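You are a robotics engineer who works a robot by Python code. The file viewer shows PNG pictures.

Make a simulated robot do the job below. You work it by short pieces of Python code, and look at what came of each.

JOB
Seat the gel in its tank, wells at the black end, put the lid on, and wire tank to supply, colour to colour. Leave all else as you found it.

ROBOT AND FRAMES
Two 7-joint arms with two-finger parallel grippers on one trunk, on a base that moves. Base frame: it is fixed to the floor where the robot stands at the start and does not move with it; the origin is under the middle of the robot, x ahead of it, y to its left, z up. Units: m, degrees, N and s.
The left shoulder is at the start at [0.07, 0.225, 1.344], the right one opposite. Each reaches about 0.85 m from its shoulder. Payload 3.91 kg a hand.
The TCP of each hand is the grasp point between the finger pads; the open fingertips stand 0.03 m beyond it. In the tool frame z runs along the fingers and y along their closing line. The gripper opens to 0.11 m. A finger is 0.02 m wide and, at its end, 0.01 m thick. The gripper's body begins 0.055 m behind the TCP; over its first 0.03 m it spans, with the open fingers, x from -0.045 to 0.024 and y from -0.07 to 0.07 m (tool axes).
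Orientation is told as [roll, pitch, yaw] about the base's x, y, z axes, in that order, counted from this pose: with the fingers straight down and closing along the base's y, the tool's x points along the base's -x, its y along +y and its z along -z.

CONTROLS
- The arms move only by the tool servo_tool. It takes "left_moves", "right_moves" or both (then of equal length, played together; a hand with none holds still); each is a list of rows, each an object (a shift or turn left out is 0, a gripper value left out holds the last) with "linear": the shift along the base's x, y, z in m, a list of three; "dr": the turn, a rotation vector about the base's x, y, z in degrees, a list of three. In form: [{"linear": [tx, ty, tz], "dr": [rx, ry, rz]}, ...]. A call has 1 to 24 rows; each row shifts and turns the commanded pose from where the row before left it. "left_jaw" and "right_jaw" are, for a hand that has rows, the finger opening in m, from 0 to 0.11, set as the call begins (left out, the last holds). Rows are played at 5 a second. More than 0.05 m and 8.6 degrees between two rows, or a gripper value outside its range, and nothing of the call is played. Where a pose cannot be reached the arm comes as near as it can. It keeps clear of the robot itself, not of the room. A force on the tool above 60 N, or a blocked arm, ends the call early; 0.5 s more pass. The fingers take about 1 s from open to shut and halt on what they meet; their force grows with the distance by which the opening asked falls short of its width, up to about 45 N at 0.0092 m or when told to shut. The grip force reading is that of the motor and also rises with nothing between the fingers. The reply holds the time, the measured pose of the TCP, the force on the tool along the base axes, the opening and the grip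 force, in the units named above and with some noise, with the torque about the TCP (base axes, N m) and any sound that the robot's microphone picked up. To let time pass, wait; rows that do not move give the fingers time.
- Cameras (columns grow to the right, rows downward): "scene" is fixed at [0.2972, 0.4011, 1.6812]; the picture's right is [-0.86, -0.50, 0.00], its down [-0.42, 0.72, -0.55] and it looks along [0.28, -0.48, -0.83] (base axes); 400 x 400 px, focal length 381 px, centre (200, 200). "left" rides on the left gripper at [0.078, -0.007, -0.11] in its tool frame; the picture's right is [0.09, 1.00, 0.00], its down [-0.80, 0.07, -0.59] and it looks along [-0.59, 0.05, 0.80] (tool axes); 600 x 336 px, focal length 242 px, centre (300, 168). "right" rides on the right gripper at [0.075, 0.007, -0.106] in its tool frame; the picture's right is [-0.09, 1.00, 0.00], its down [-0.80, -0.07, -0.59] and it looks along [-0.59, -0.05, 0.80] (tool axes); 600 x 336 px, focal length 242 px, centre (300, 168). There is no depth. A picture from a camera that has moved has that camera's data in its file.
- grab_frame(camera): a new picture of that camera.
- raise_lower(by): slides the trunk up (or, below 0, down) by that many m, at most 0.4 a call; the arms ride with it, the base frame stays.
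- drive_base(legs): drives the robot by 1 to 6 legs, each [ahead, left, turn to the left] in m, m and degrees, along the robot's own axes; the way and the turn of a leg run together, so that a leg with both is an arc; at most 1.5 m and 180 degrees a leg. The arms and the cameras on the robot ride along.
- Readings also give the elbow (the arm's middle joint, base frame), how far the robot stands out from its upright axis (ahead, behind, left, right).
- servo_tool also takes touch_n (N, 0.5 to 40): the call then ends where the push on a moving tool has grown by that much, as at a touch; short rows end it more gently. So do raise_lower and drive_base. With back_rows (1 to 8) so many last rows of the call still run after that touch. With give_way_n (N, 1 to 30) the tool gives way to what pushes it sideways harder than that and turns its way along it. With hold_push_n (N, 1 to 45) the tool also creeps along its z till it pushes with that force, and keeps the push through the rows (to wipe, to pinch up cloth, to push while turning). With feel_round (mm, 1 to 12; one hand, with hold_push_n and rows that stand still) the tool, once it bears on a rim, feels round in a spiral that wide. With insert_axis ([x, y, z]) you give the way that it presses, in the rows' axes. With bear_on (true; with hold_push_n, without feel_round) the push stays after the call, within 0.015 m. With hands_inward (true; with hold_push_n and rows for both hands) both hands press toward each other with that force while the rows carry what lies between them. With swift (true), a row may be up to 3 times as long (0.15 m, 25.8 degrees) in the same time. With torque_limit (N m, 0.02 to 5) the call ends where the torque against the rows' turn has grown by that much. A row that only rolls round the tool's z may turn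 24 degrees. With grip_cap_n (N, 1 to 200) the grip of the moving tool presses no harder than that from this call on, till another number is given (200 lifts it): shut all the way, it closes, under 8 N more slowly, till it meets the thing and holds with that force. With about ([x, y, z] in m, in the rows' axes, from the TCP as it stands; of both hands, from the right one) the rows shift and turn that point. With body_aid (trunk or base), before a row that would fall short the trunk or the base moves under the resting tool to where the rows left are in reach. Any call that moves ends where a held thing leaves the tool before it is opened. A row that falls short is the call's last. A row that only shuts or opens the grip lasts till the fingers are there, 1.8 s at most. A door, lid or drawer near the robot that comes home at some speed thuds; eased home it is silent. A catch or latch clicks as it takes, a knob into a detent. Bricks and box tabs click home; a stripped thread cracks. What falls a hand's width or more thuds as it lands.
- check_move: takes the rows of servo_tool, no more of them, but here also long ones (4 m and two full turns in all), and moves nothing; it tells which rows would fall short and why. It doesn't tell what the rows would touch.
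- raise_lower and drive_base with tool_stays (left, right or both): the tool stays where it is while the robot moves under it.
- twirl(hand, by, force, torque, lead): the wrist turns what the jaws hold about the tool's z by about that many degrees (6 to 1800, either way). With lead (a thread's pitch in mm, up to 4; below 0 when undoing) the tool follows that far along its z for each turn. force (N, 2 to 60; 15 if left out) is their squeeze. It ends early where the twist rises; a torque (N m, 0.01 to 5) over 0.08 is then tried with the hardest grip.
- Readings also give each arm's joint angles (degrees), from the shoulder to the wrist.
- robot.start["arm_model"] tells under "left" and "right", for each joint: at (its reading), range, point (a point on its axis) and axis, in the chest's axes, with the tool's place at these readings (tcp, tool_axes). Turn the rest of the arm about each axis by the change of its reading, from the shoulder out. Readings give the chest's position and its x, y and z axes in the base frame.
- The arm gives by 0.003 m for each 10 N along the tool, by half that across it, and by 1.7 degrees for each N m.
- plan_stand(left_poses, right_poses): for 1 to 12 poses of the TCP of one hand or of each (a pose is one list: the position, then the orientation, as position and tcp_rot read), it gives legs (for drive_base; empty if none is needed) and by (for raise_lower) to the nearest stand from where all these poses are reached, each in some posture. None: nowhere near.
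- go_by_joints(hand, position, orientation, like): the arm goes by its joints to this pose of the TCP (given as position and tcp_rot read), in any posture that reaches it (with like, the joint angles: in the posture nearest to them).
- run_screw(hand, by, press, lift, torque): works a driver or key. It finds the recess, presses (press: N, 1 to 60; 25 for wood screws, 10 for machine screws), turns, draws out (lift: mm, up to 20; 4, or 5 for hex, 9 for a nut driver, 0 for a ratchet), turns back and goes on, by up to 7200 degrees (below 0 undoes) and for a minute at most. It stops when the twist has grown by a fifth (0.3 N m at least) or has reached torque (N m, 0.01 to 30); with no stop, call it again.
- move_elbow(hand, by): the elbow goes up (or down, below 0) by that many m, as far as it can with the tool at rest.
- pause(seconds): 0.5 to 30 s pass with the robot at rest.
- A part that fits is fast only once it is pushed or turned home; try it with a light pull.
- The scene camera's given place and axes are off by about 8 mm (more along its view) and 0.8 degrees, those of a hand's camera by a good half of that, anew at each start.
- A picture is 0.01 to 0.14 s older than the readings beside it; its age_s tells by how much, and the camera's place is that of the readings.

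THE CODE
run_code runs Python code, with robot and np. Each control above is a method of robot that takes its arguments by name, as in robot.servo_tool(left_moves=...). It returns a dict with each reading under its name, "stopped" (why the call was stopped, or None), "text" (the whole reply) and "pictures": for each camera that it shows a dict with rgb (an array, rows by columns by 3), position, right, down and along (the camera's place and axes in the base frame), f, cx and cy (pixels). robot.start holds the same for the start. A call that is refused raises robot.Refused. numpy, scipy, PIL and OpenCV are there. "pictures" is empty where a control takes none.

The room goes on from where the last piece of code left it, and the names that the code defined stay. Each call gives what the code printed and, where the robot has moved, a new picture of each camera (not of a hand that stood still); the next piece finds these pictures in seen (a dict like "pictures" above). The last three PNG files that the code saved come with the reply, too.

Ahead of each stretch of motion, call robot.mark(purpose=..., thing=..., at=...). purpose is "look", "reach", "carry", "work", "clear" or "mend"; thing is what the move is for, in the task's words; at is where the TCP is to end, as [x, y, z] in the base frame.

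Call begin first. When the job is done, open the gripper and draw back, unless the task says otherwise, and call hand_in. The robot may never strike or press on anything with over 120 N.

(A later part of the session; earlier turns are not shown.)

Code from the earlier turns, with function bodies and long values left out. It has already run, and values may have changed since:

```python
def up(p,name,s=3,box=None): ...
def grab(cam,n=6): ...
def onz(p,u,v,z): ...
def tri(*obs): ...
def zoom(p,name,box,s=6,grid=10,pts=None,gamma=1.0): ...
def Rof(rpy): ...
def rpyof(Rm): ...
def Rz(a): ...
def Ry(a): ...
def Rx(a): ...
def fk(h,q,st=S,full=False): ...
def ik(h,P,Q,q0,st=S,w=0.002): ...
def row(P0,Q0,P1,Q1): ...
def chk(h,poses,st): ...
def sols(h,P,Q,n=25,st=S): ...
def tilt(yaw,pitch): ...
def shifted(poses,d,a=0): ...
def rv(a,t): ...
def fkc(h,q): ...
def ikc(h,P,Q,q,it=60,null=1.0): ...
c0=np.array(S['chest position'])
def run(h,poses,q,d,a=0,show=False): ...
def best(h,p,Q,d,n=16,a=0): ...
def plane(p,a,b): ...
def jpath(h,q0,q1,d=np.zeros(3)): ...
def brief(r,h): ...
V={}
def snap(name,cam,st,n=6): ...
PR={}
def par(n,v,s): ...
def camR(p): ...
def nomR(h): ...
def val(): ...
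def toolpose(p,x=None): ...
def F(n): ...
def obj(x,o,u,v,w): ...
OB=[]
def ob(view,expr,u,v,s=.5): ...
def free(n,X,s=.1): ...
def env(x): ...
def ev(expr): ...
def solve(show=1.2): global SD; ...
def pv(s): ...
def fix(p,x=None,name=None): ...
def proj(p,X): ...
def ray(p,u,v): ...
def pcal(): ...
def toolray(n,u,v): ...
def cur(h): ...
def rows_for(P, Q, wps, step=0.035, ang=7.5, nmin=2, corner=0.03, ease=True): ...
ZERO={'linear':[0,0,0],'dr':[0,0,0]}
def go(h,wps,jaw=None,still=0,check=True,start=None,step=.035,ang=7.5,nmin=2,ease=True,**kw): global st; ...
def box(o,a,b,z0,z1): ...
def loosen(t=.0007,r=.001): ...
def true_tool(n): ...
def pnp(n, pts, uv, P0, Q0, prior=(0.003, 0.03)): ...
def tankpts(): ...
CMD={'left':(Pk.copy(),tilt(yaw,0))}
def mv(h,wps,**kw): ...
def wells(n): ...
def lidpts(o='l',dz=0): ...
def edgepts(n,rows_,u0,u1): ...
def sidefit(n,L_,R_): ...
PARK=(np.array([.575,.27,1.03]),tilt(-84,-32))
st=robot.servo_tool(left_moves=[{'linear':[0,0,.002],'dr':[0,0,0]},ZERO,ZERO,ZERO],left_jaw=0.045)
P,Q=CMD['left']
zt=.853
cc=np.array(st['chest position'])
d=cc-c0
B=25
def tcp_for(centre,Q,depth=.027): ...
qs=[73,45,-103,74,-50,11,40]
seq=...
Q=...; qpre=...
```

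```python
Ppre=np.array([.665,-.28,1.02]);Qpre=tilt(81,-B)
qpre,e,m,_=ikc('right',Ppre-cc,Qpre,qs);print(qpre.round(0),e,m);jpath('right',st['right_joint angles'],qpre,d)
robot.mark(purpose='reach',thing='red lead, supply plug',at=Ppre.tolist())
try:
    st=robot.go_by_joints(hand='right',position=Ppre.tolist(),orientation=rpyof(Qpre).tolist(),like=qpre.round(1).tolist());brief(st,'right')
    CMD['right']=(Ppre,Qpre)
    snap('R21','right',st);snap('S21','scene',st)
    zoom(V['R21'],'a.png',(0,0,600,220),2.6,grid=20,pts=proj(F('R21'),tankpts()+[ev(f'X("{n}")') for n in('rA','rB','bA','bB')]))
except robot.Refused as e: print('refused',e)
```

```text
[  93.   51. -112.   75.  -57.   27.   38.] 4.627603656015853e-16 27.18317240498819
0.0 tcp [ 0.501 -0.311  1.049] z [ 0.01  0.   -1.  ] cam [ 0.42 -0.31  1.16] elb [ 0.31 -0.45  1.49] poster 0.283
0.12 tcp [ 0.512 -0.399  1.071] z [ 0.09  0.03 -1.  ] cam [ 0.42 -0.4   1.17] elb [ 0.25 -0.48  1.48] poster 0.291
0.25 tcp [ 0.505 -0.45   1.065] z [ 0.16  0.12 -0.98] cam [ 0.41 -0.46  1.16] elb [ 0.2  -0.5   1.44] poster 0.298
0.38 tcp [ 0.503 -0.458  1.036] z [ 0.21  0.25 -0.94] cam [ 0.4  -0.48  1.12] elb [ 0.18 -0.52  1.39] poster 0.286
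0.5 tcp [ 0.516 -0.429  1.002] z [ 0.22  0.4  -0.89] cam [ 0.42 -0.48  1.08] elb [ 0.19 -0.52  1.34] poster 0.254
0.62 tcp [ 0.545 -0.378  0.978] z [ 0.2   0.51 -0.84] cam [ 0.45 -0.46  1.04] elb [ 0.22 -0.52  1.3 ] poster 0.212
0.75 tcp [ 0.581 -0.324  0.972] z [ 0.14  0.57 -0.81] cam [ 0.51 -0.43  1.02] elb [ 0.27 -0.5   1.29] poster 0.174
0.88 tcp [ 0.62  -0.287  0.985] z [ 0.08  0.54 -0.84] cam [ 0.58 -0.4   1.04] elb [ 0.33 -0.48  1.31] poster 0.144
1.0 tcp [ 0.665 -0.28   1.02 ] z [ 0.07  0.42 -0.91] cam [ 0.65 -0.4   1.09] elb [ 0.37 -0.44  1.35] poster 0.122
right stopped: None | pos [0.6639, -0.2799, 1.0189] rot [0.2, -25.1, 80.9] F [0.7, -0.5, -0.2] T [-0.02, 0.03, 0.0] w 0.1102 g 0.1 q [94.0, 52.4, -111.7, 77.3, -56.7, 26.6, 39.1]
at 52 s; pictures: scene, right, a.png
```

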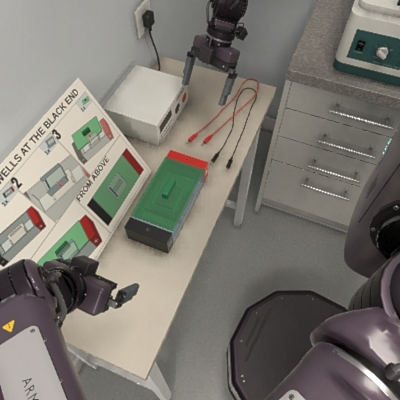

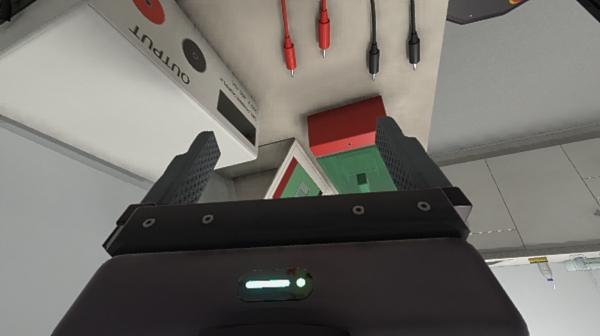

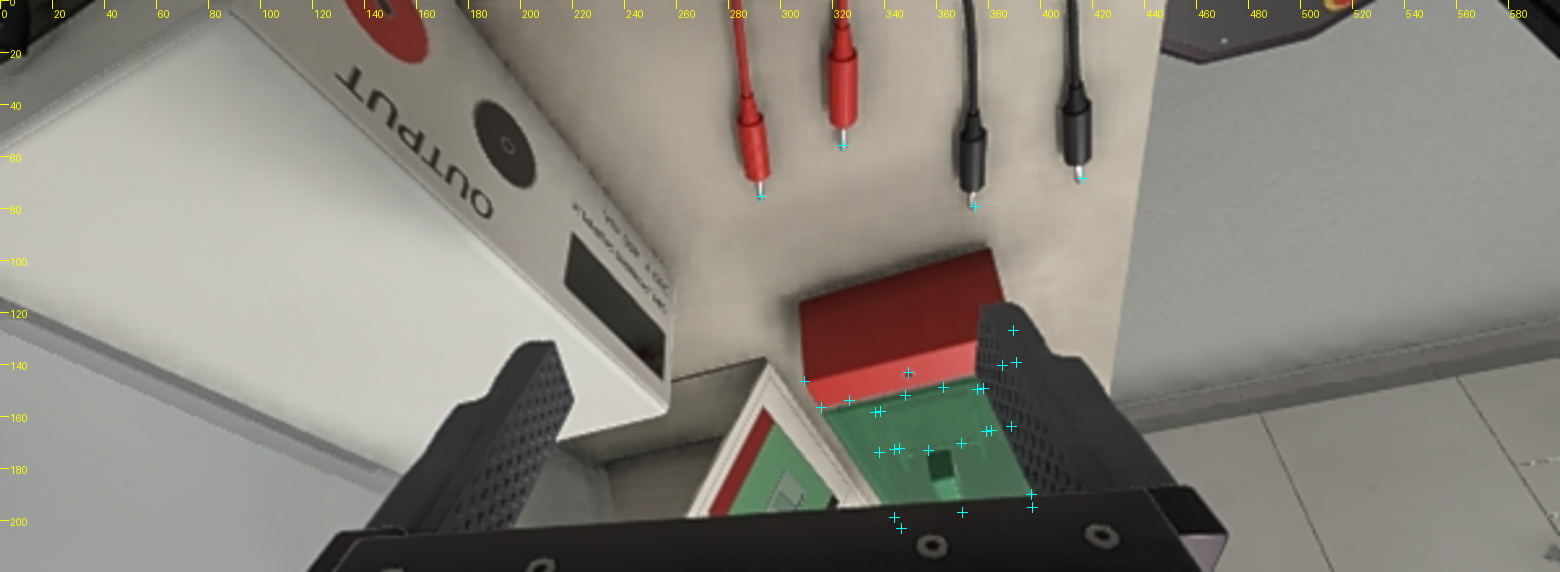

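```python
sp=[ev(e) for e in('O("p",0,ur,uh)','O("p",0,ub,uh)','O("p",0,d0,e1)','O("p",0,d0,e0)','O("p",0,d1,e0)','O("p",0,d1,e1)','O("p",0,pW,0)','O("p",0,pW,pH)','O("p",0,-pW,pH)')]
zoom(V['R21'],'a.png',(80,0,280,170),7,pts=proj(F('R21'),sp))
zoom(V['R21'],'b.png',(270,0,440,170),8,pts=proj(F('R21'),[ev(e) for e in('T(W,-Lo,0)','T(-W,-Lo,0)','T(W,-Lo,H)','T(0,-Ls,H)')]))
```

```text
at 52 s; pictures: a.png, b.png
```

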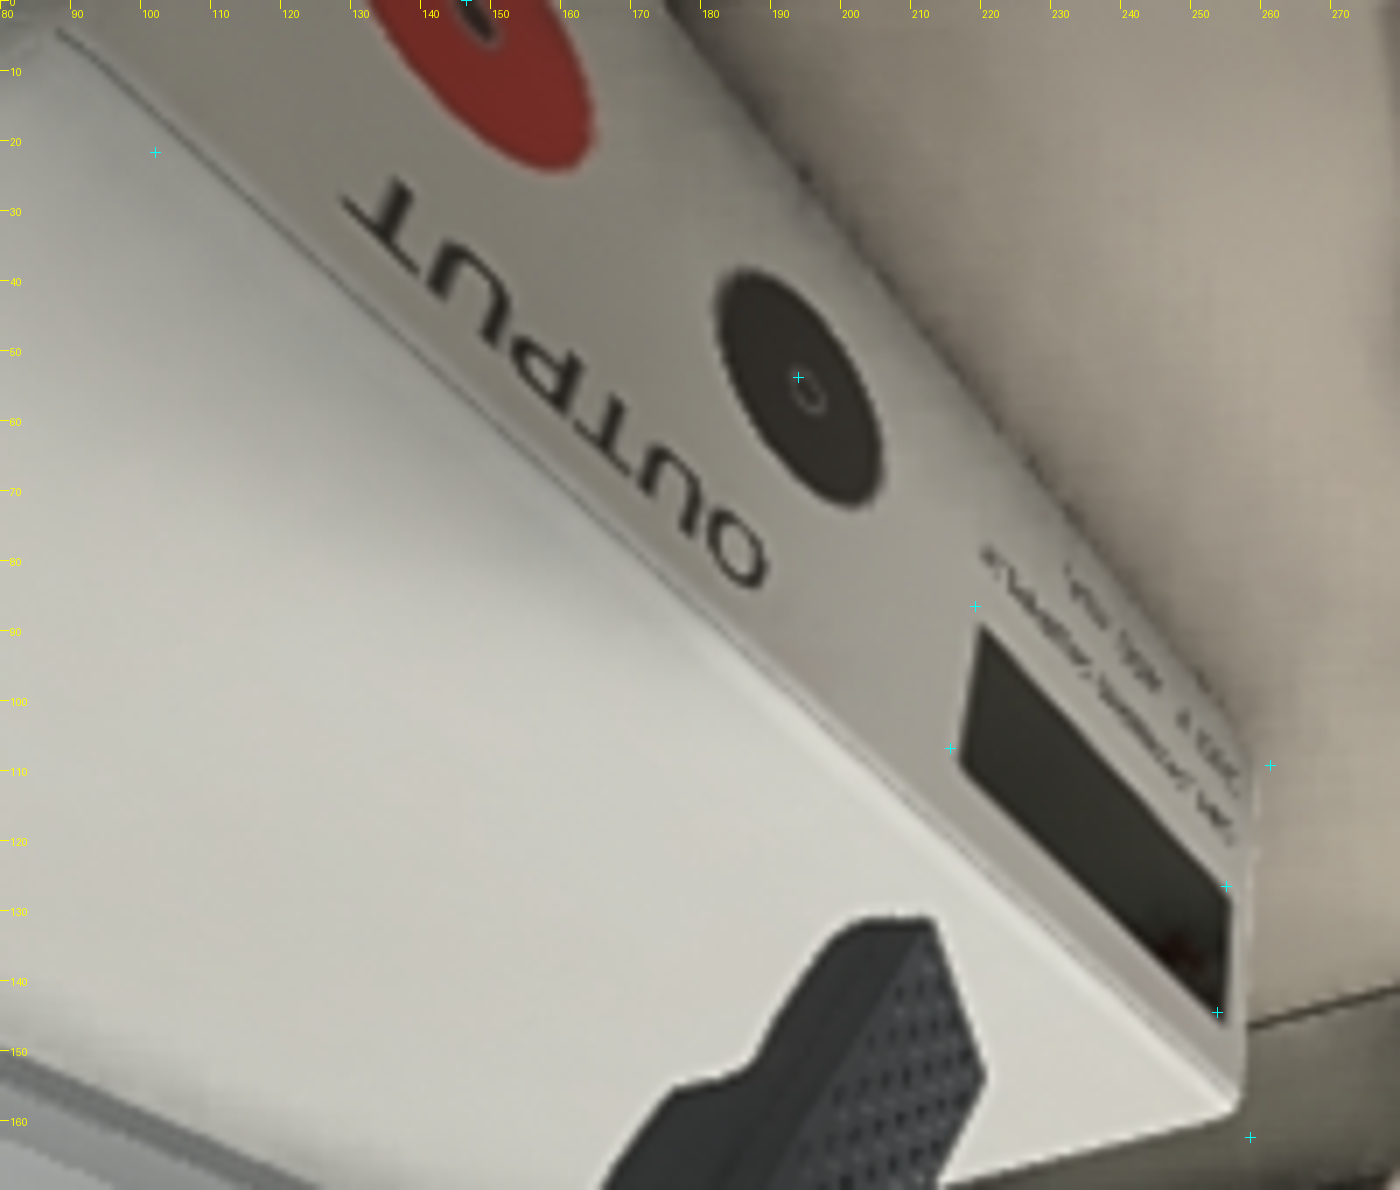

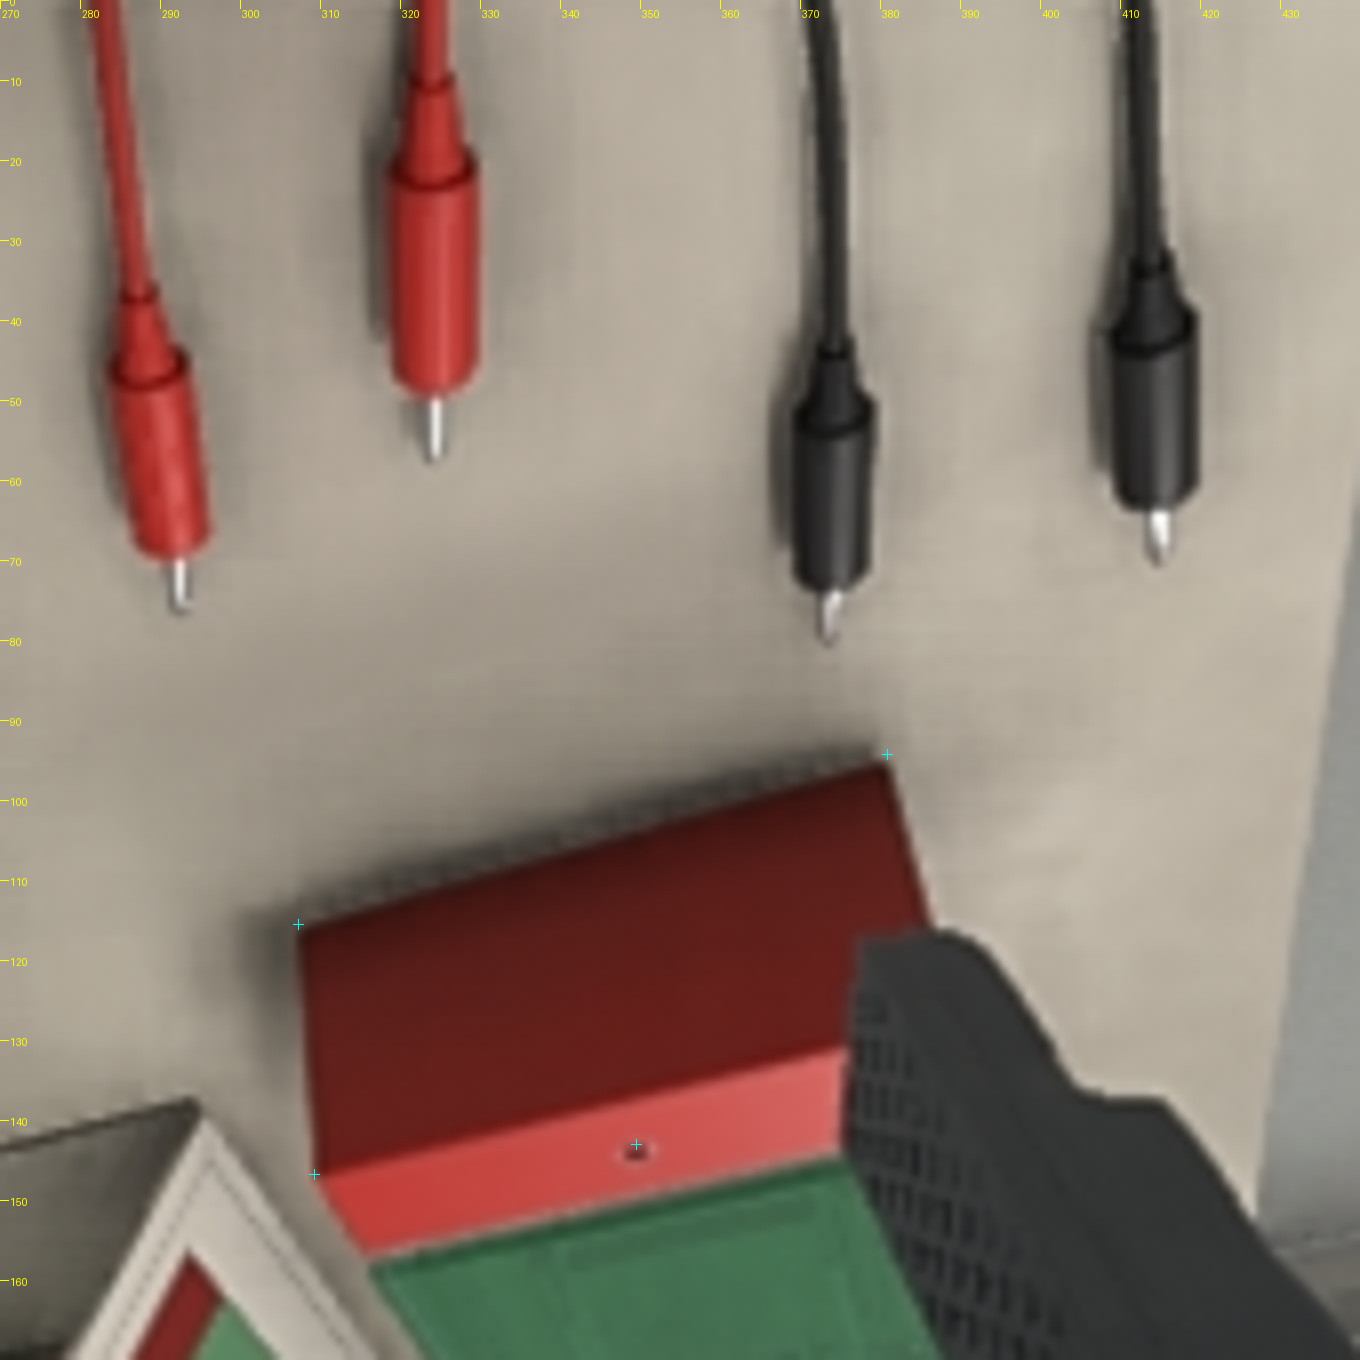

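```python
OB[:]=[o for o in OB if not any(f'X("{n}")' in o[1] for n in('rA','rB','bA','bB')) and not('"p"' in o[1] and ('pW' in o[1]))]
for n in list(PR):
    if n[:2] in('rA','rB','bA','bB') or n in('pW','pD','pH'): del PR[n]
for n,(a,b,c) in dict(rA=(.679,-.23,81.3),rB=(.638,-.246,82.6),bA=(.5877,-.198,90),bB=(.5435,-.199,99.8)).items(): par(n+'x',a,.02);par(n+'y',b,.02);par(n+'a',np.radians(c),.2)
par('zp',.003,.01);par('bl',.015,.005);par('tl',.029,.005);par('rl',.025,.005)
PR['py']=[-.2498,-.2498,.0005]
def plug(vw,n,tip=None,front=None,rear=None,rel=None,s=.6):
    for p_,e in((tip,'tl'),(front,'bl'),(rear,'-bl'),(rel,'-rl')):
        if p_ is not None: ob(vw,f'O("{n}",{e},0,zp)',p_[0],p_[1],s)
plug('R21','rA',(292.7,76.5),(291.5,66.5),(288.6,44.5),(287.3,36));plug('R21','rB',(324.3,57.8),(324.3,46),(324.1,19.5),(324,9.5));plug('R21','bA',(373.5,80.5),(373.8,70.5),(374.3,50.5),(374.4,43));plug('R21','bB',(414.7,70.3),(414.5,60),(414.2,39.7),(413.9,32.5))
plug('R2','rA',(376,178.7),(367.5,178.4),(350,177.4),(344,177));plug('R2','rB',(368,158.4),(359.5,158.3),(340.5,157.7),(334,157.5));plug('R2','bB',(410,90.3),(399.5,92.6),(377.5,98.2),(369.5,100));plug('R2','bA',(405.8,124.2),None,None,(368,127))
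plug('L0','rA',(110.3,105.4),(99,103.4),(75,98.6),(67,97),.8);plug('L0','rB',(85,73.6),(72,71.5),(46,66.3),(37,64.3),.8);plug('L0','bA',None,(94.5,27.3),(67,25),(58,24.2),.8)
for o in [('O("p",0,ub,uh)',195.3,56.2,.3),('O("p",0,ur,uh)',147.8,2.3,.7),('O("p",0,d0,e0)',220.2,88.6),('O("p",0,d0,e1)',216.8,109),('O("p",0,d1,e0)',256,128.3),('O("p",0,d1,e1)',255,146.6),('T(W,-Lo,0)',307.2,116.5),('T(-W,-Lo,0)',380.8,95),('T(W,-Lo,H)',309.5,147.3),('T(0,-Ls,H)',349.5,143.9,.4),('K("R21",pw,-.055-pi,pz)',213,131),('K("R21",-pw,-.055-pi,pz)',221,154),('K("R21",pw,.055+pi,pz)',377.3,117.2)]: ob('R21',*o)
loosen(.0009,.001);solve();pcal();pv('px py pa ur ub uh z0 zp bl tl rl H')
for n in('rA','rB','bA','bB'): pv(f'{n}x {n}y {n}a')
print('supply red',ev('O("p",0,ur,uh)').round(4),'black',ev('O("p",0,ub,uh)').round(4))
for n in('R2','R21'): print(n,(true_tool(n)[0]-V[n]['P']).round(4),(true_tool(n)[0]-toolpose(V[n])[0]).round(4),true_tool(n)[0]-CMD['right'][0])
```

```text
rms 0.31 n 281
   L0 T(0,-Ls,H) [ 1.  -0.2]
{'left_t0': '0.0014±0.0004', 'left_t1': '0.0022±0.0006', 'left_t2': '-0.0061±0.0009', 'left_r0': '-0.0074±0.0018', 'left_r1': '-0.0027±0.0015', 'left_r2': '0.0104±0.0013', 'left_f': '-0.0005±0.0010', 'left_k': '0.0002±0.0005'}
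{'right_t0': '0.0047±0.0007', 'right_t1': '0.0015±0.0008', 'right_t2': '-0.0142±0.0010', 'right_r0': '0.0012±0.0028', 'right_r1': '-0.0082±0.0023', 'right_r2': '-0.0006±0.0016', 'right_f': '0.0002±0.0010', 'right_k': '0.0000±0.0005'}
{'scene_t0': '0.0000±0.0045', 'scene_t1': '0.0023±0.0038', 'scene_t2': '0.0065±0.0028', 'scene_r0': '-0.0154±0.0038', 'scene_r1': '0.0082±0.0048', 'scene_r2': '-0.0003±0.0030', 'scene_f': '0.0001±0.0010', 'scene_k': '0.0000±0.0005'}
{'px': '0.7541±0.0007', 'py': '-0.2498±0.0005', 'pa': '0.1275±0.0036', 'ur': '-0.0793±0.0010', 'ub': '-0.0288±0.0009', 'uh': '0.0357±0.0007', 'z0': '0.8513±0.0010', 'zp': '0.0023±0.0005', 'bl': '0.0143±0.0002', 'tl': '0.0285±0.0004', 'rl': '0.0238±0.0003', 'H': '0.0555±0.0004'}
{'rAx': '0.6786±0.0007', 'rAy': '-0.2302±0.0007', 'rAa': '1.4075±0.0125'}
{'rBx': '0.6378±0.0006', 'rBy': '-0.2460±0.0007', 'rBa': '1.4246±0.0114'}
{'bAx': '0.5875±0.0006', 'bAy': '-0.1980±0.0007', 'bAa': '1.5666±0.0120'}
{'bBx': '0.5439±0.0006', 'bBy': '-0.1993±0.0007', 'bBa': '1.7362±0.0117'}
supply red [ 0.7642 -0.3285  0.8871] black [ 0.7577 -0.2784  0.8871]
R2 [0.0002 0.0007 0.0012] [0.0012 0.0004 0.0001] [-0.1605655  -0.0337085   0.02518856]
R21 [ 0.0005 -0.0004  0.0002] [-0.0003 -0.0004 -0.0002] [-0.00058969 -0.00026763 -0.00091898]
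at 52 s; pictures: none, as the robot has not moved
```

```python
def grasp_pose(n,x=None):
    x=x or val();a=x[n+'a'];c=obj(x,n,0,0,x['zp']);dv=np.array([np.cos(a),np.sin(a),0])
    return c-.012*dv+[0,0,.0269],tilt(np.degrees(a),-B)
def plugpts(n): return [ev(f'O("{n}",{e},{s},zp)') for e,s in(('tl',0),('bl',.006),('bl',-.006),('-bl',.006),('-bl',-.006),('-rl',0))]
Pg,Qg=grasp_pose('rA')
robot.mark(purpose='reach',thing='red lead, supply plug',at=Pg.tolist())
mv('right',[(Pg+[-.003,-.012,.06],Qg),(Pg+[0,0,.022],Qg)],jaw=.028,step=.022)
snap('R22','right',st)
zoom(V['R22'],'a.png',(230,50,400,200),8,pts=proj(F('R22'),plugpts('rA')+plugpts('rB')))
```

```text
right stopped: None | pos [0.6758, -0.2415, 0.9026] rot [0.3, -25.0, 80.4] F [0.0, -0.1, -0.2] T [-0.02, 0.0, -0.03] w 0.0277 g 0.0 q [78.3, 40.7, -111.7, 63.8, -43.9, 24.4, 39.5]
    right joints allow a turn about the tool's z of : [160.0, -230.0]
  rows 7 now [ 0.6759 -0.2428  0.9016] [  0.14 -24.98  80.49] err mm [-0.7 -0.7 -1. ] deg [-0.    0.13 -0.09]
at 54 s; pictures: scene, right, a.png
```

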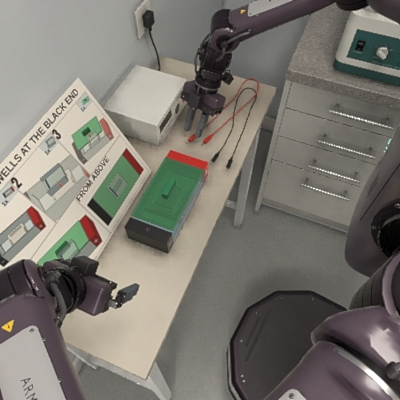

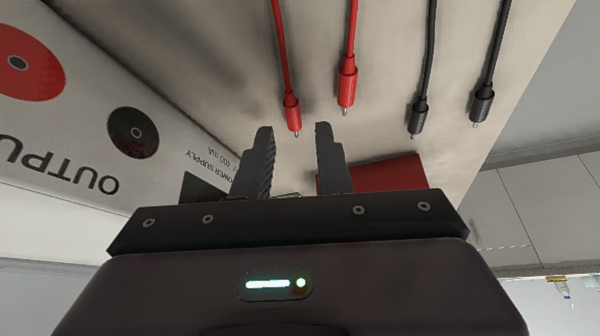

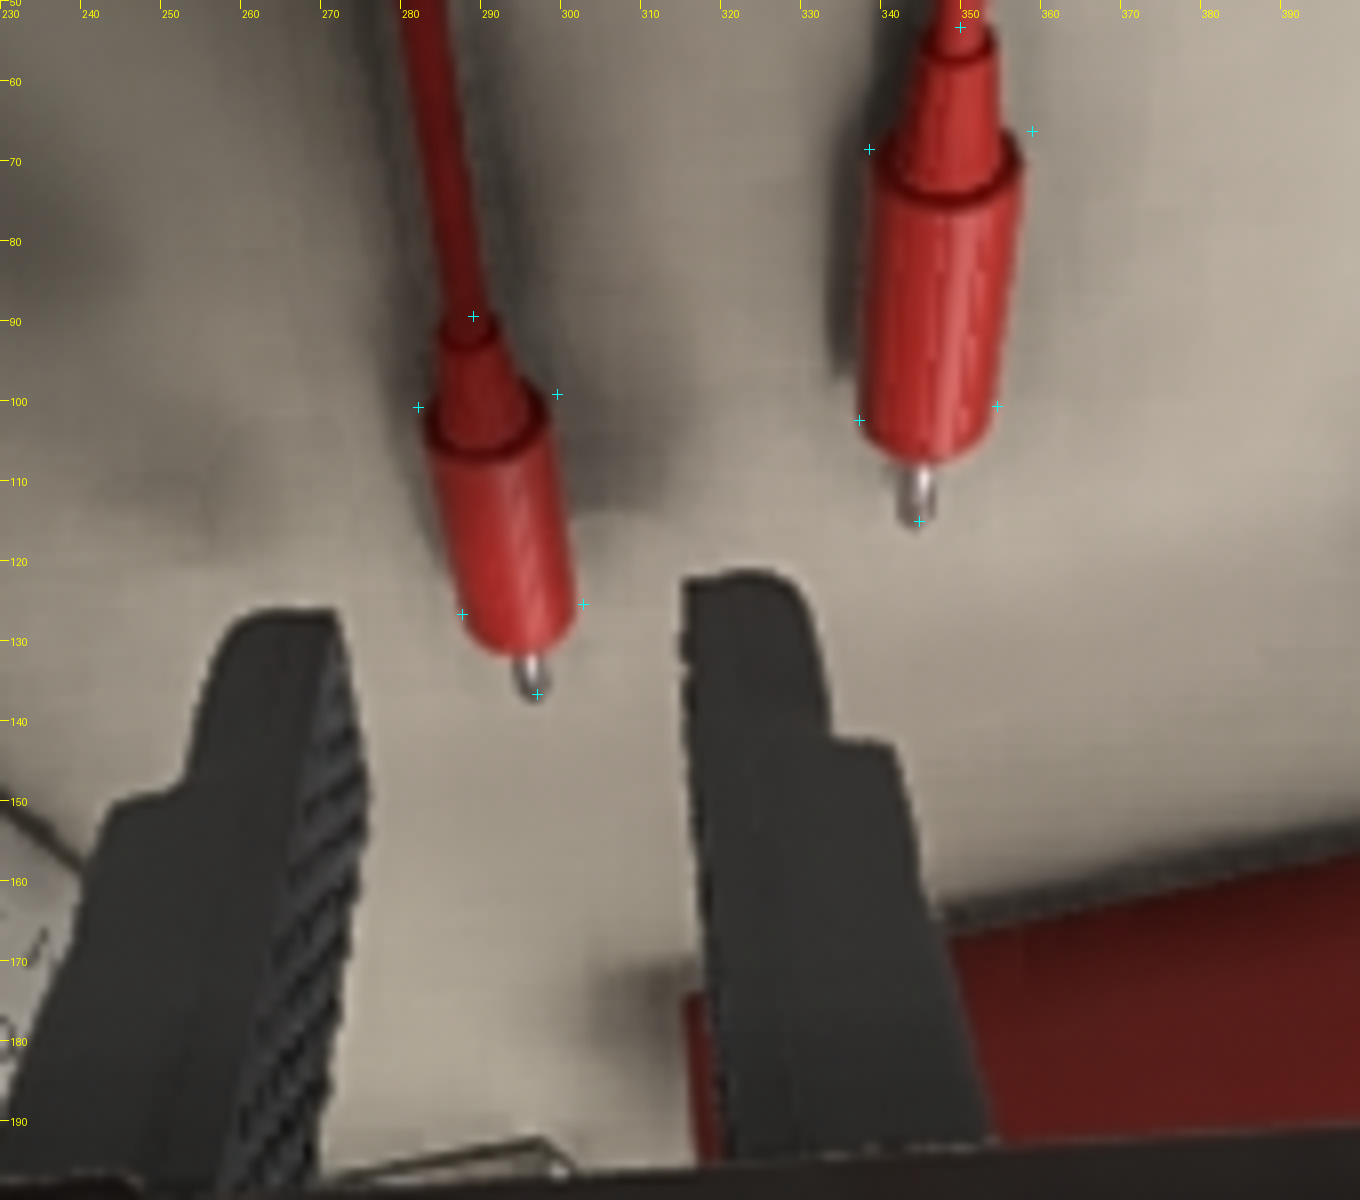

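```python
zoom(V['R22'],'a.png',(0,20,180,180),7,pts=proj(F('R22'),[ev('O("p",0,ur,uh)'),ev('O("p",0,ub,uh)')]),gamma=.8)
zoom(V['R22'],'b.png',(380,60,520,190),8,pts=proj(F('R22'),plugpts('bA')+plugpts('bB')+[ev('T(-W,-Lo,0)')]),gamma=.8)
```

```text
at 54 s; pictures: a.png, b.png
```

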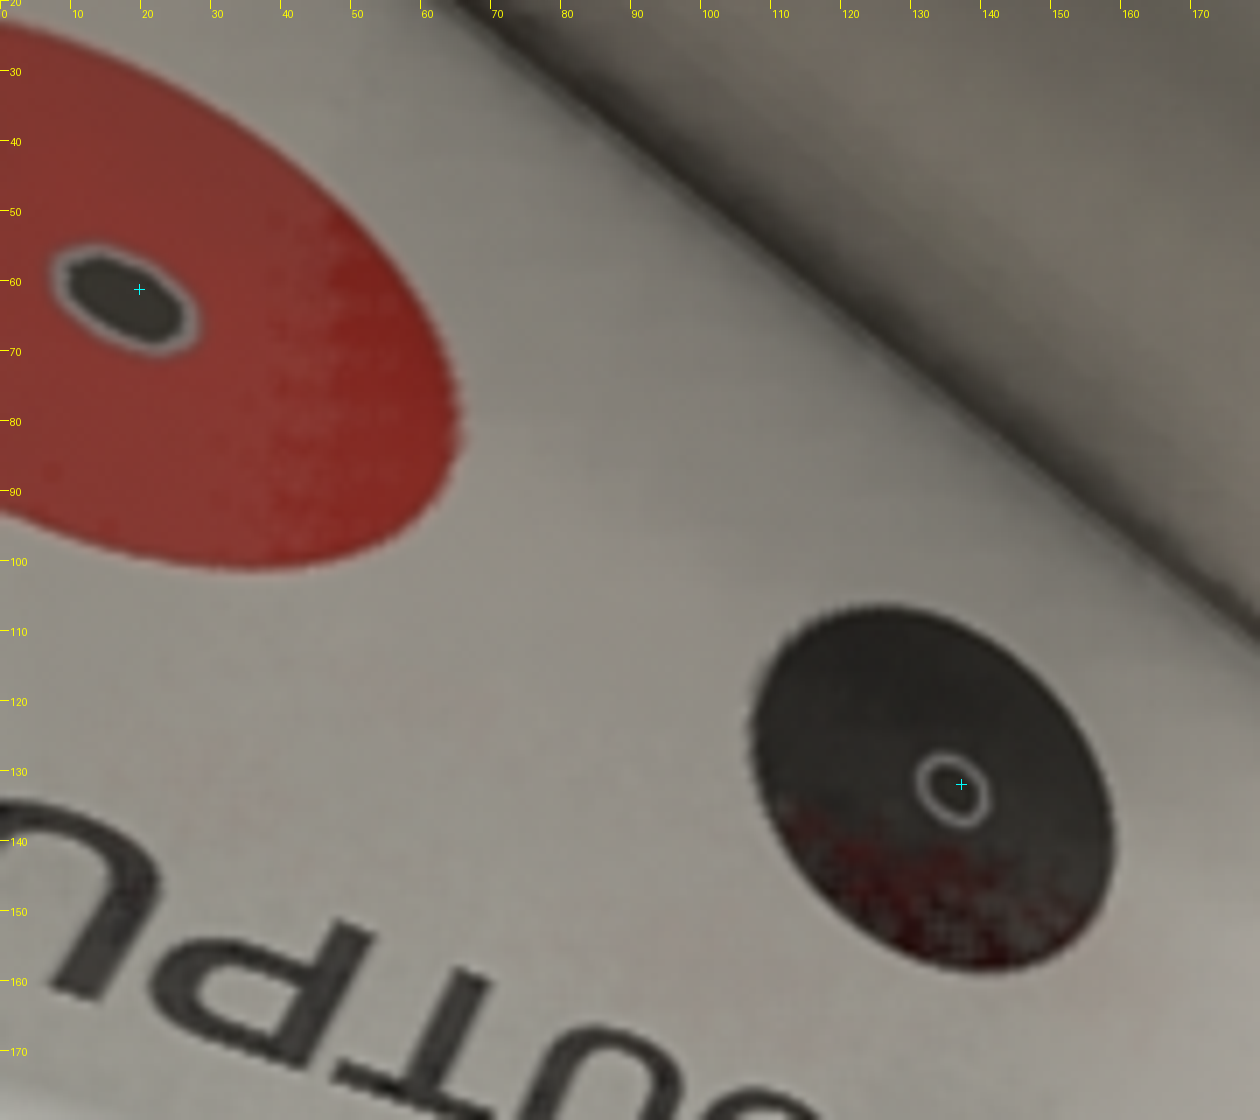

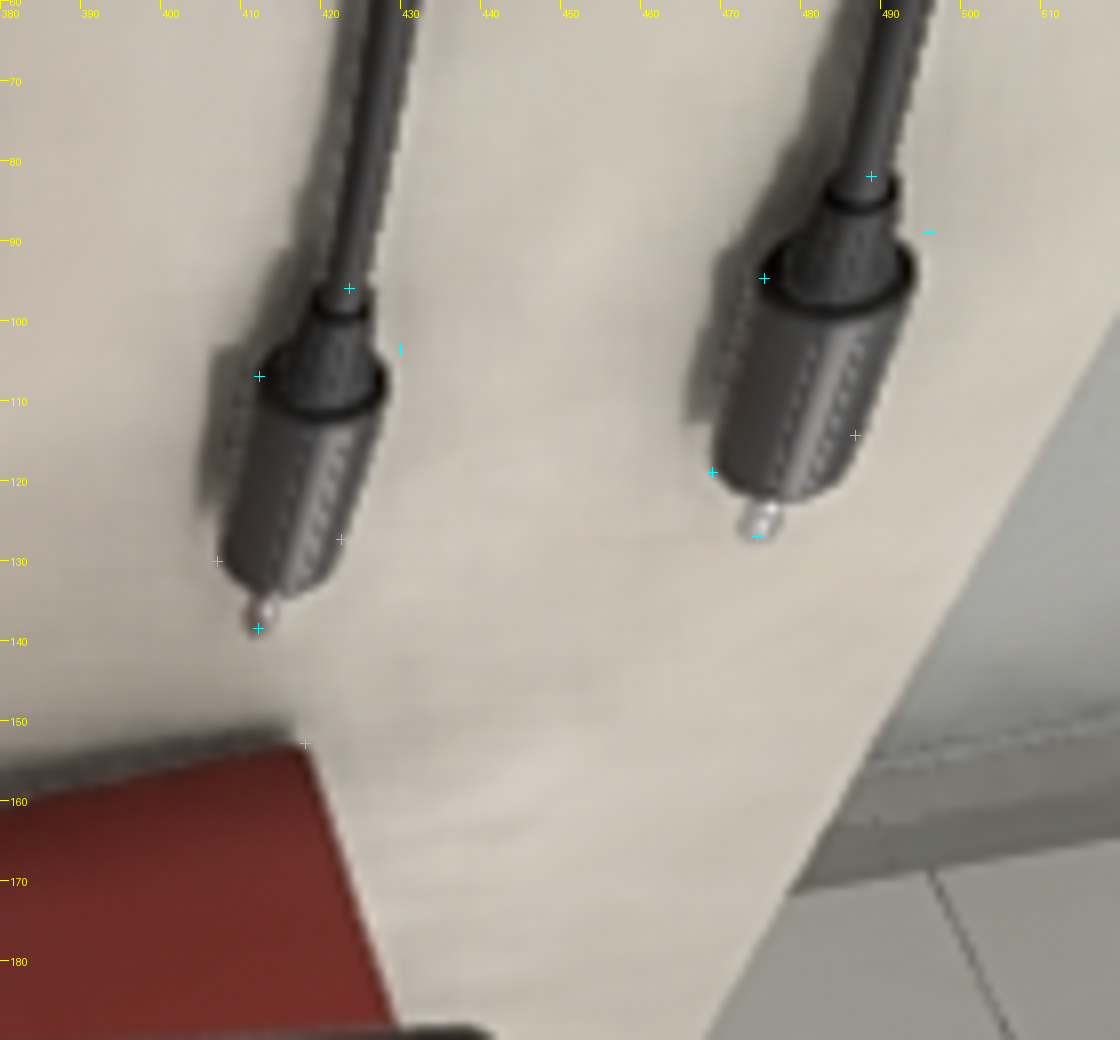

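```python
plug('R22','rA',(296.7,137),(295.1,126.3),(290.7,101.3),(288.6,90.8));plug('R22','rB',(344.5,115.5),(345.8,101.5),(348.4,69),(349.8,55));plug('R22','bA',(412,139),(414.6,129),(420.4,106.5),(422.8,97.3));plug('R22','bB',(474.3,127.3),(477.6,117),(484.6,93.5),(487.6,83.5))
for o in [('O("p",0,ub,uh)',136.1,132.8,.3),('O("p",0,ur,uh)',18,62.9,.4),('T(-W,-Lo,0)',417.8,153),('K("R22",pw,-.01385-pi,pz)',272,126.2),('K("R22",-pw,-.01385-pi,pz)',276.2,150,1),('K("R22",pw,.01385+pi,pz)',315.2,122.3)]: ob('R22',*o)
loosen(.0009,.001);solve();pv('px py pa ur ub uh z0 zp bl tl rl H pi pz right_t0 right_t1 right_t2')
print('supply red',ev('O("p",0,ur,uh)').round(4),'black',ev('O("p",0,ub,uh)').round(4))
def report(n): print(n,'true-reading',(true_tool(n)[0]-V[n]['P']).round(4),'true-cmd',(true_tool(n)[0]-CMD['right'][0]).round(4))
report('R22')
Pg,Qg=grasp_pose('rA');err=true_tool('R22')[0]-CMD['right'][0];err[2]=0;print(Pg)
mv('right',[(Pg-.7*err+[0,0,-.003],Qg)],nmin=8,ease=False,touch_n=2.5)
snap('R23','right',st,3)
zoom(V['R23'],'a.png',(230,70,400,200),8,pts=proj(F('R23'),plugpts('rA')+plugpts('rB')))
```

```text
rms 0.31 n 303
   L0 T(0,-Ls,H) [ 1.  -0.2]
{'px': '0.7542±0.0007', 'py': '-0.2498±0.0005', 'pa': '0.1282±0.0034', 'ur': '-0.0793±0.0009', 'ub': '-0.0289±0.0009', 'uh': '0.0358±0.0005', 'z0': '0.8516±0.0009', 'zp': '0.0024±0.0004', 'bl': '0.0140±0.0002', 'tl': '0.0284±0.0003', 'rl': '0.0236±0.0002', 'H': '0.0556±0.0004', 'pi': '0.0007±0.0002', 'pz': '0.0302±0.0007', 'right_t0': '0.0046±0.0006', 'right_t1': '0.0012±0.0008', 'right_t2': '-0.0143±0.0009'}
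supply red [ 0.7643 -0.3285  0.8874] black [ 0.7579 -0.2785  0.8874]
R22 true-reading [-0.0002 -0.0012 -0.0013] true-cmd [-0.0011 -0.0006 -0.0013]
[ 0.67665687 -0.24204909  0.88085496]
right stopped: stopped in row 8 (right hand): the force on the tool changed by as much as was asked; the commanded pose now lies on the row's line, as far along as the tool got | pos [0.6773, -0.2412, 0.8821] rot [0.3, -25.0, 80.3] F [0.0, 0.4, -0.6] T [0.03, 0.0, 0.01] w 0.0277 g 0.1 q [75.6, 38.5, -111.7, 60.1, -42.2, 24.8, 38.7]
    right joints allow a turn about the tool's z of : [170.0, -230.0]
    stopped in row 8 (right hand) : the force on the tool changed by as much as was asked; the commanded pose now lies on the row's line, as far along as the tool got
  rows 8 now [ 0.6769 -0.241   0.8811] [-4.000e-02 -2.492e+01  8.059e+01] err mm [-0.5  0.6  3.3] deg [-0.08 -0.02 -0.1 ]
at 56 s; pictures: scene, right, a.png
```

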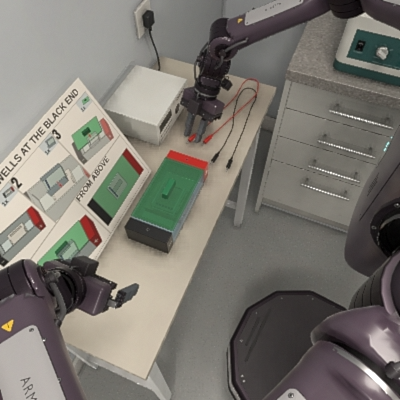

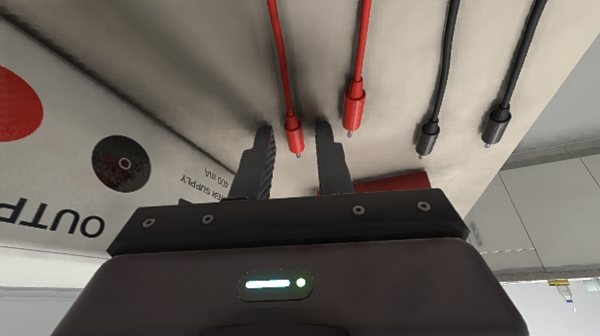

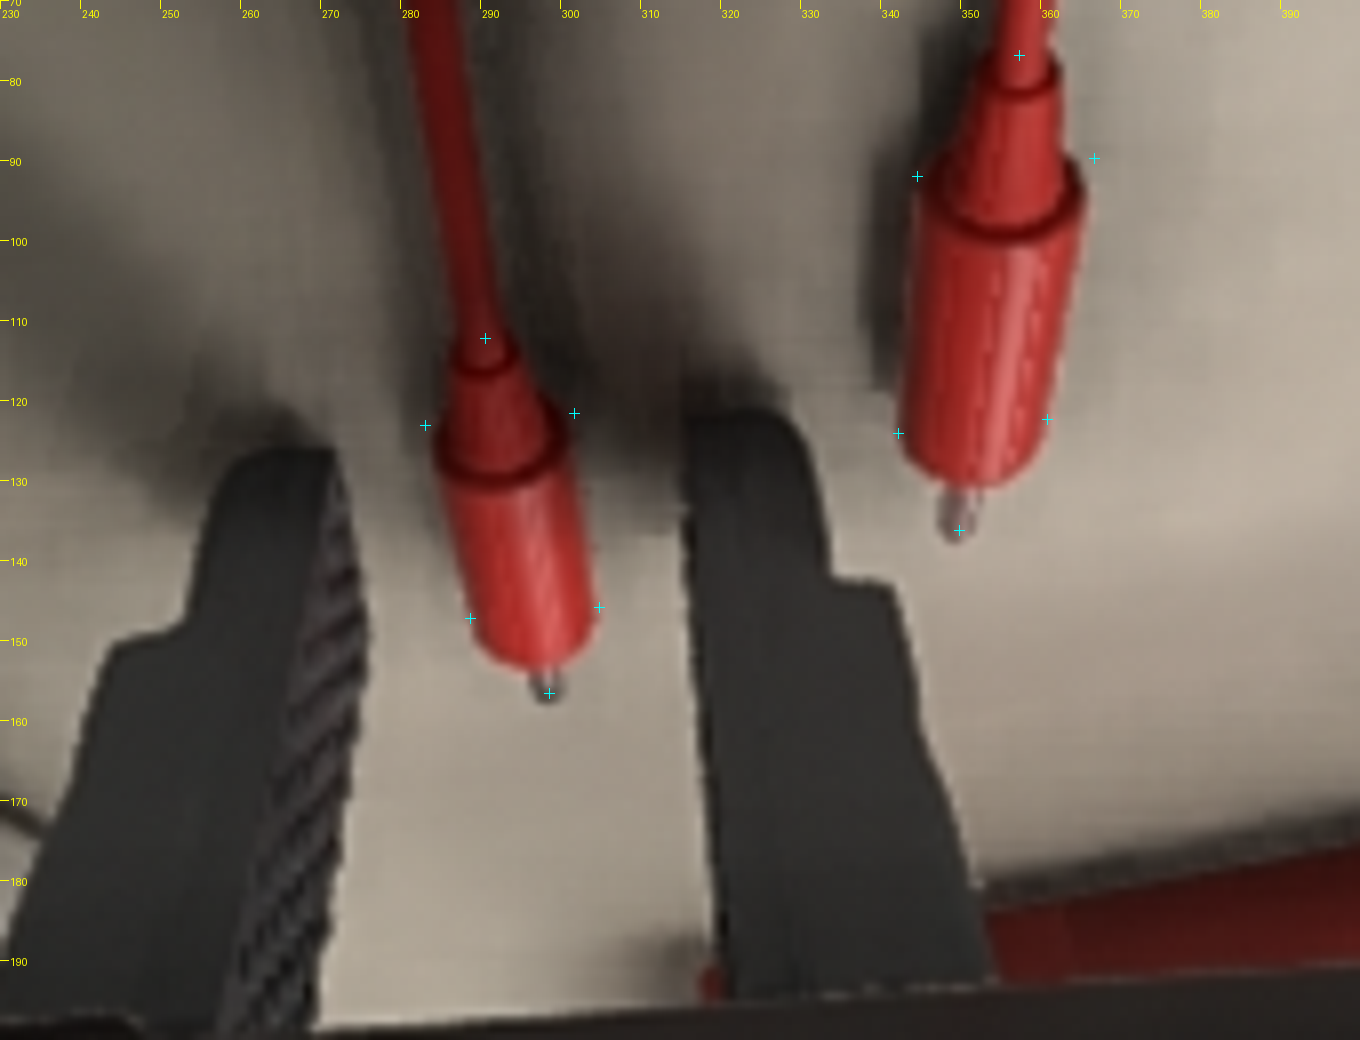

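```python
st=robot.servo_tool(right_moves=[ZERO],right_jaw=0.0,grip_cap_n=200);brief(st,'right')
snap('R24','right',st)
zoom(V['R24'],'a.png',(250,90,350,190),12,grid=5,pts=proj(F('R24'),plugpts('rA')))
```

```text
right stopped: None | pos [0.6777, -0.2413, 0.8822] rot [0.3, -25.0, 80.3] F [-0.3, -0.1, -0.1] T [0.06, -0.04, 0.0] w 0.0104 g 45.1 q [75.6, 38.3, -111.7, 59.8, -42.3, 25.0, 38.6]
    left_mean force : [-0.13, 0.0, 0.25]
    right_mean force : [-0.31, -0.15, 0.07]
    right joints allow a turn about the tool's z of : [170.0, -230.0]
at 57 s; pictures: scene, right, a.png
```

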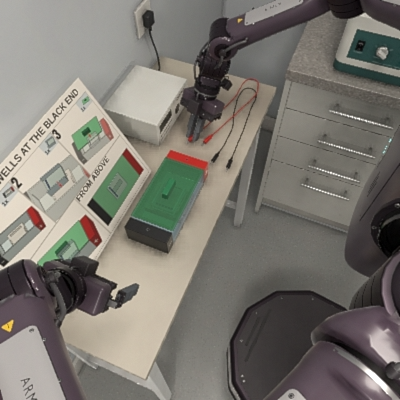

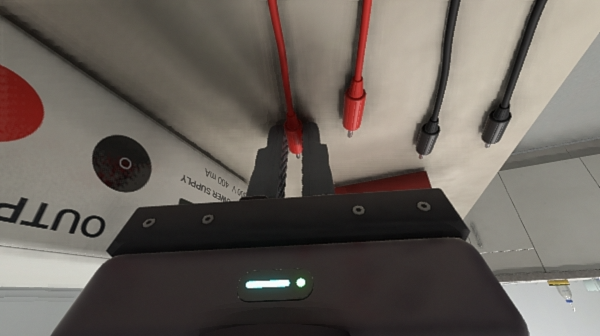

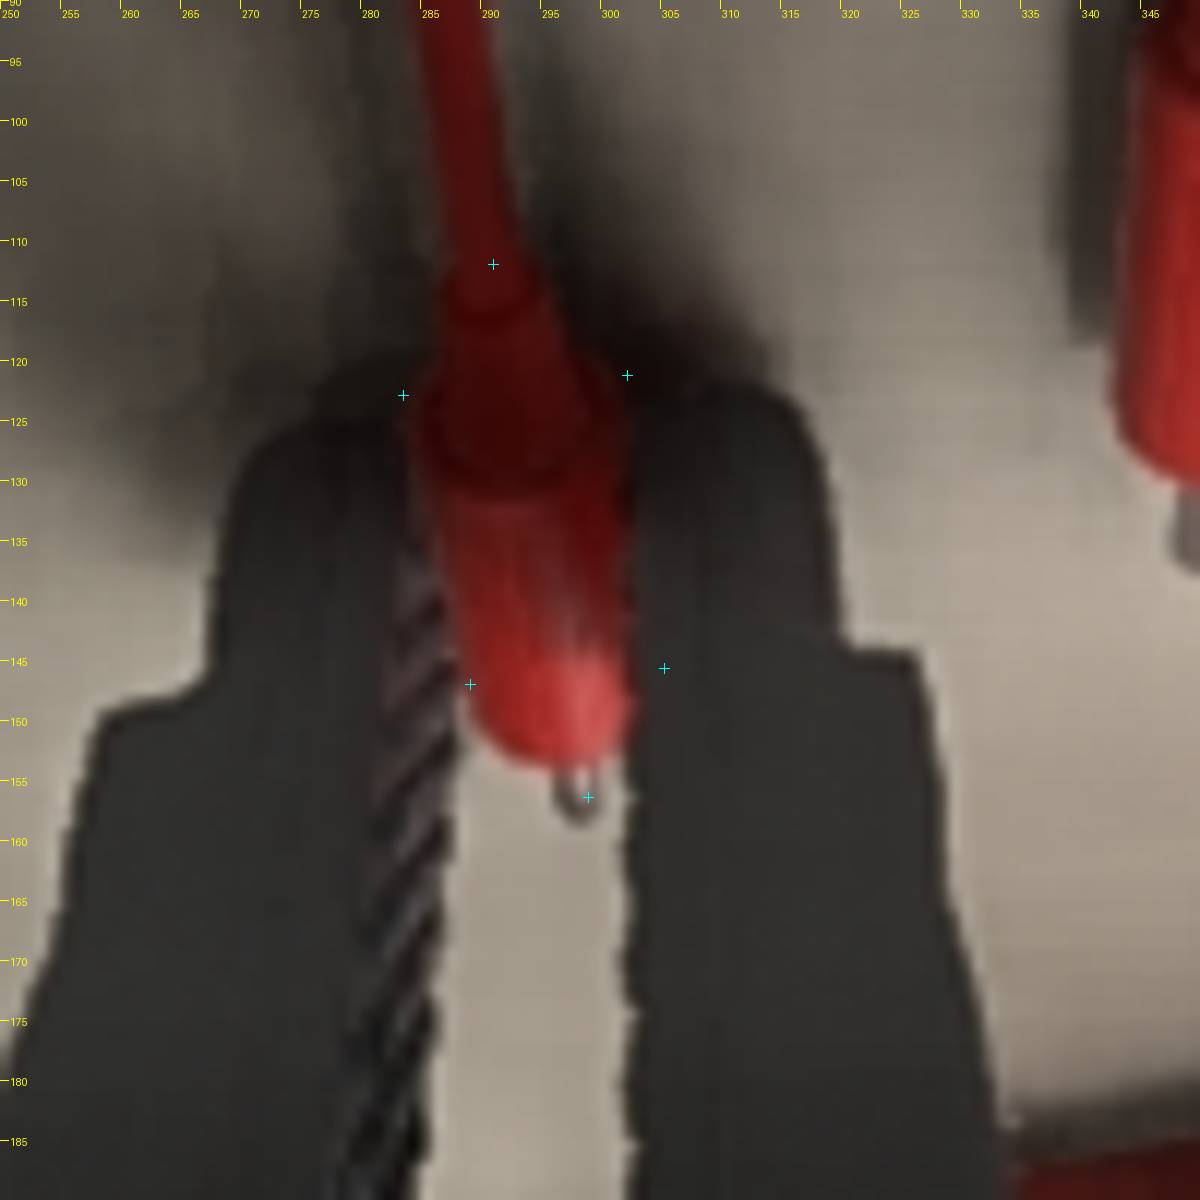

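```python
plug('R23','rA',(298.4,157.6),(296.8,148),(292.2,124),(290.4,113.5));plug('R23','rB',(349.2,137.2),(351.2,124.5),(355.2,92.7),(357.2,78.3));loosen(.0009,.001);solve()
def inhand(vw,n):
    x=val();P,Q=true_tool(vw);tip=Q.T@(obj(x,n,x['tl'],0,x['zp'])-P);ax=Q.T@np.array([np.cos(x[n+'a']),np.sin(x[n+'a']),0]);print('tip',tip.round(4),'axis',ax.round(3));tip[1]=0;ax[1]=0;return tip,ax/np.linalg.norm(ax)
tip,ax=inhand('R23','rA')
def toolpx(vw,X):
    P,Q=toolpose(V[vw]);return proj(fix(V[vw]),np.array(X)@Q.T+P)
def heldpts(): x=val();return [tip,tip-ax*(x['tl']-x['bl']),tip-ax*(x['tl']+x['bl']),tip-ax*(x['tl']+x['rl'])]
print(toolpx('R24',heldpts()).round(1))
x=val();nS=np.array([np.cos(x['pa']),np.sin(x['pa']),0]);sock=ev('O("p",0,ur,uh)')
bb=np.degrees(np.arctan2(ax[2],-ax[0]));Qs=tilt(np.degrees(x['pa']),-bb);print(bb,Qs@ax)
Ps=sock-Qs@tip
robot.mark(purpose='carry',thing='red lead, supply plug',at=Ps.tolist())
P,Q=CMD['right']
mv('right',[(P+[0,-.003,.028],Q),(np.array([.678,-.295,.922]),tilt(45,-bb)),(Ps-.012*nS+[.0005,0,0],Qs)],step=.022,ang=7)
snap('R25','right',st);snap('S25','scene',st)
zoom(V['R25'],'a.png',(250,100,350,200),12,grid=5,pts=np.r_[toolpx('R25',heldpts()),[proj(F('R25'),sock)]],gamma=.8)
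zoom(V['S25'],'b.png',(130,40,290,190),7)
```

```text
rms 0.31 n 311
   L0 T(0,-Ls,H) [ 1.  -0.2]
tip [-0.0249 -0.0001  0.0408] axis [-0.907  0.001  0.421]
[[298.6 157.6]
 [296.8 147.7]
 [292.4 123.7]
 [290.6 113.6]]
24.913993696880414 [9.91801084e-01 1.27791272e-01 1.78632113e-18]
right stopped: None | pos [0.7131, -0.3345, 0.9156] rot [-0.1, -25.0, 7.2] F [-0.5, 0.8, -0.3] T [-0.02, -0.02, 0.0] w 0.0104 g 45.2 q [69.2, 52.2, -94.5, 74.0, -41.5, -11.9, 99.8]
    right joints allow a turn about the tool's z of : [230.0, -300.0]
  rows 13 now [ 0.7123 -0.3342  0.9147] [ -0.4  -24.84   7.36] err mm [-1.2  0.8  0.7] deg [-0.37  0.02 -0.15]
at 60 s; pictures: scene, right, a.png, b.png
```

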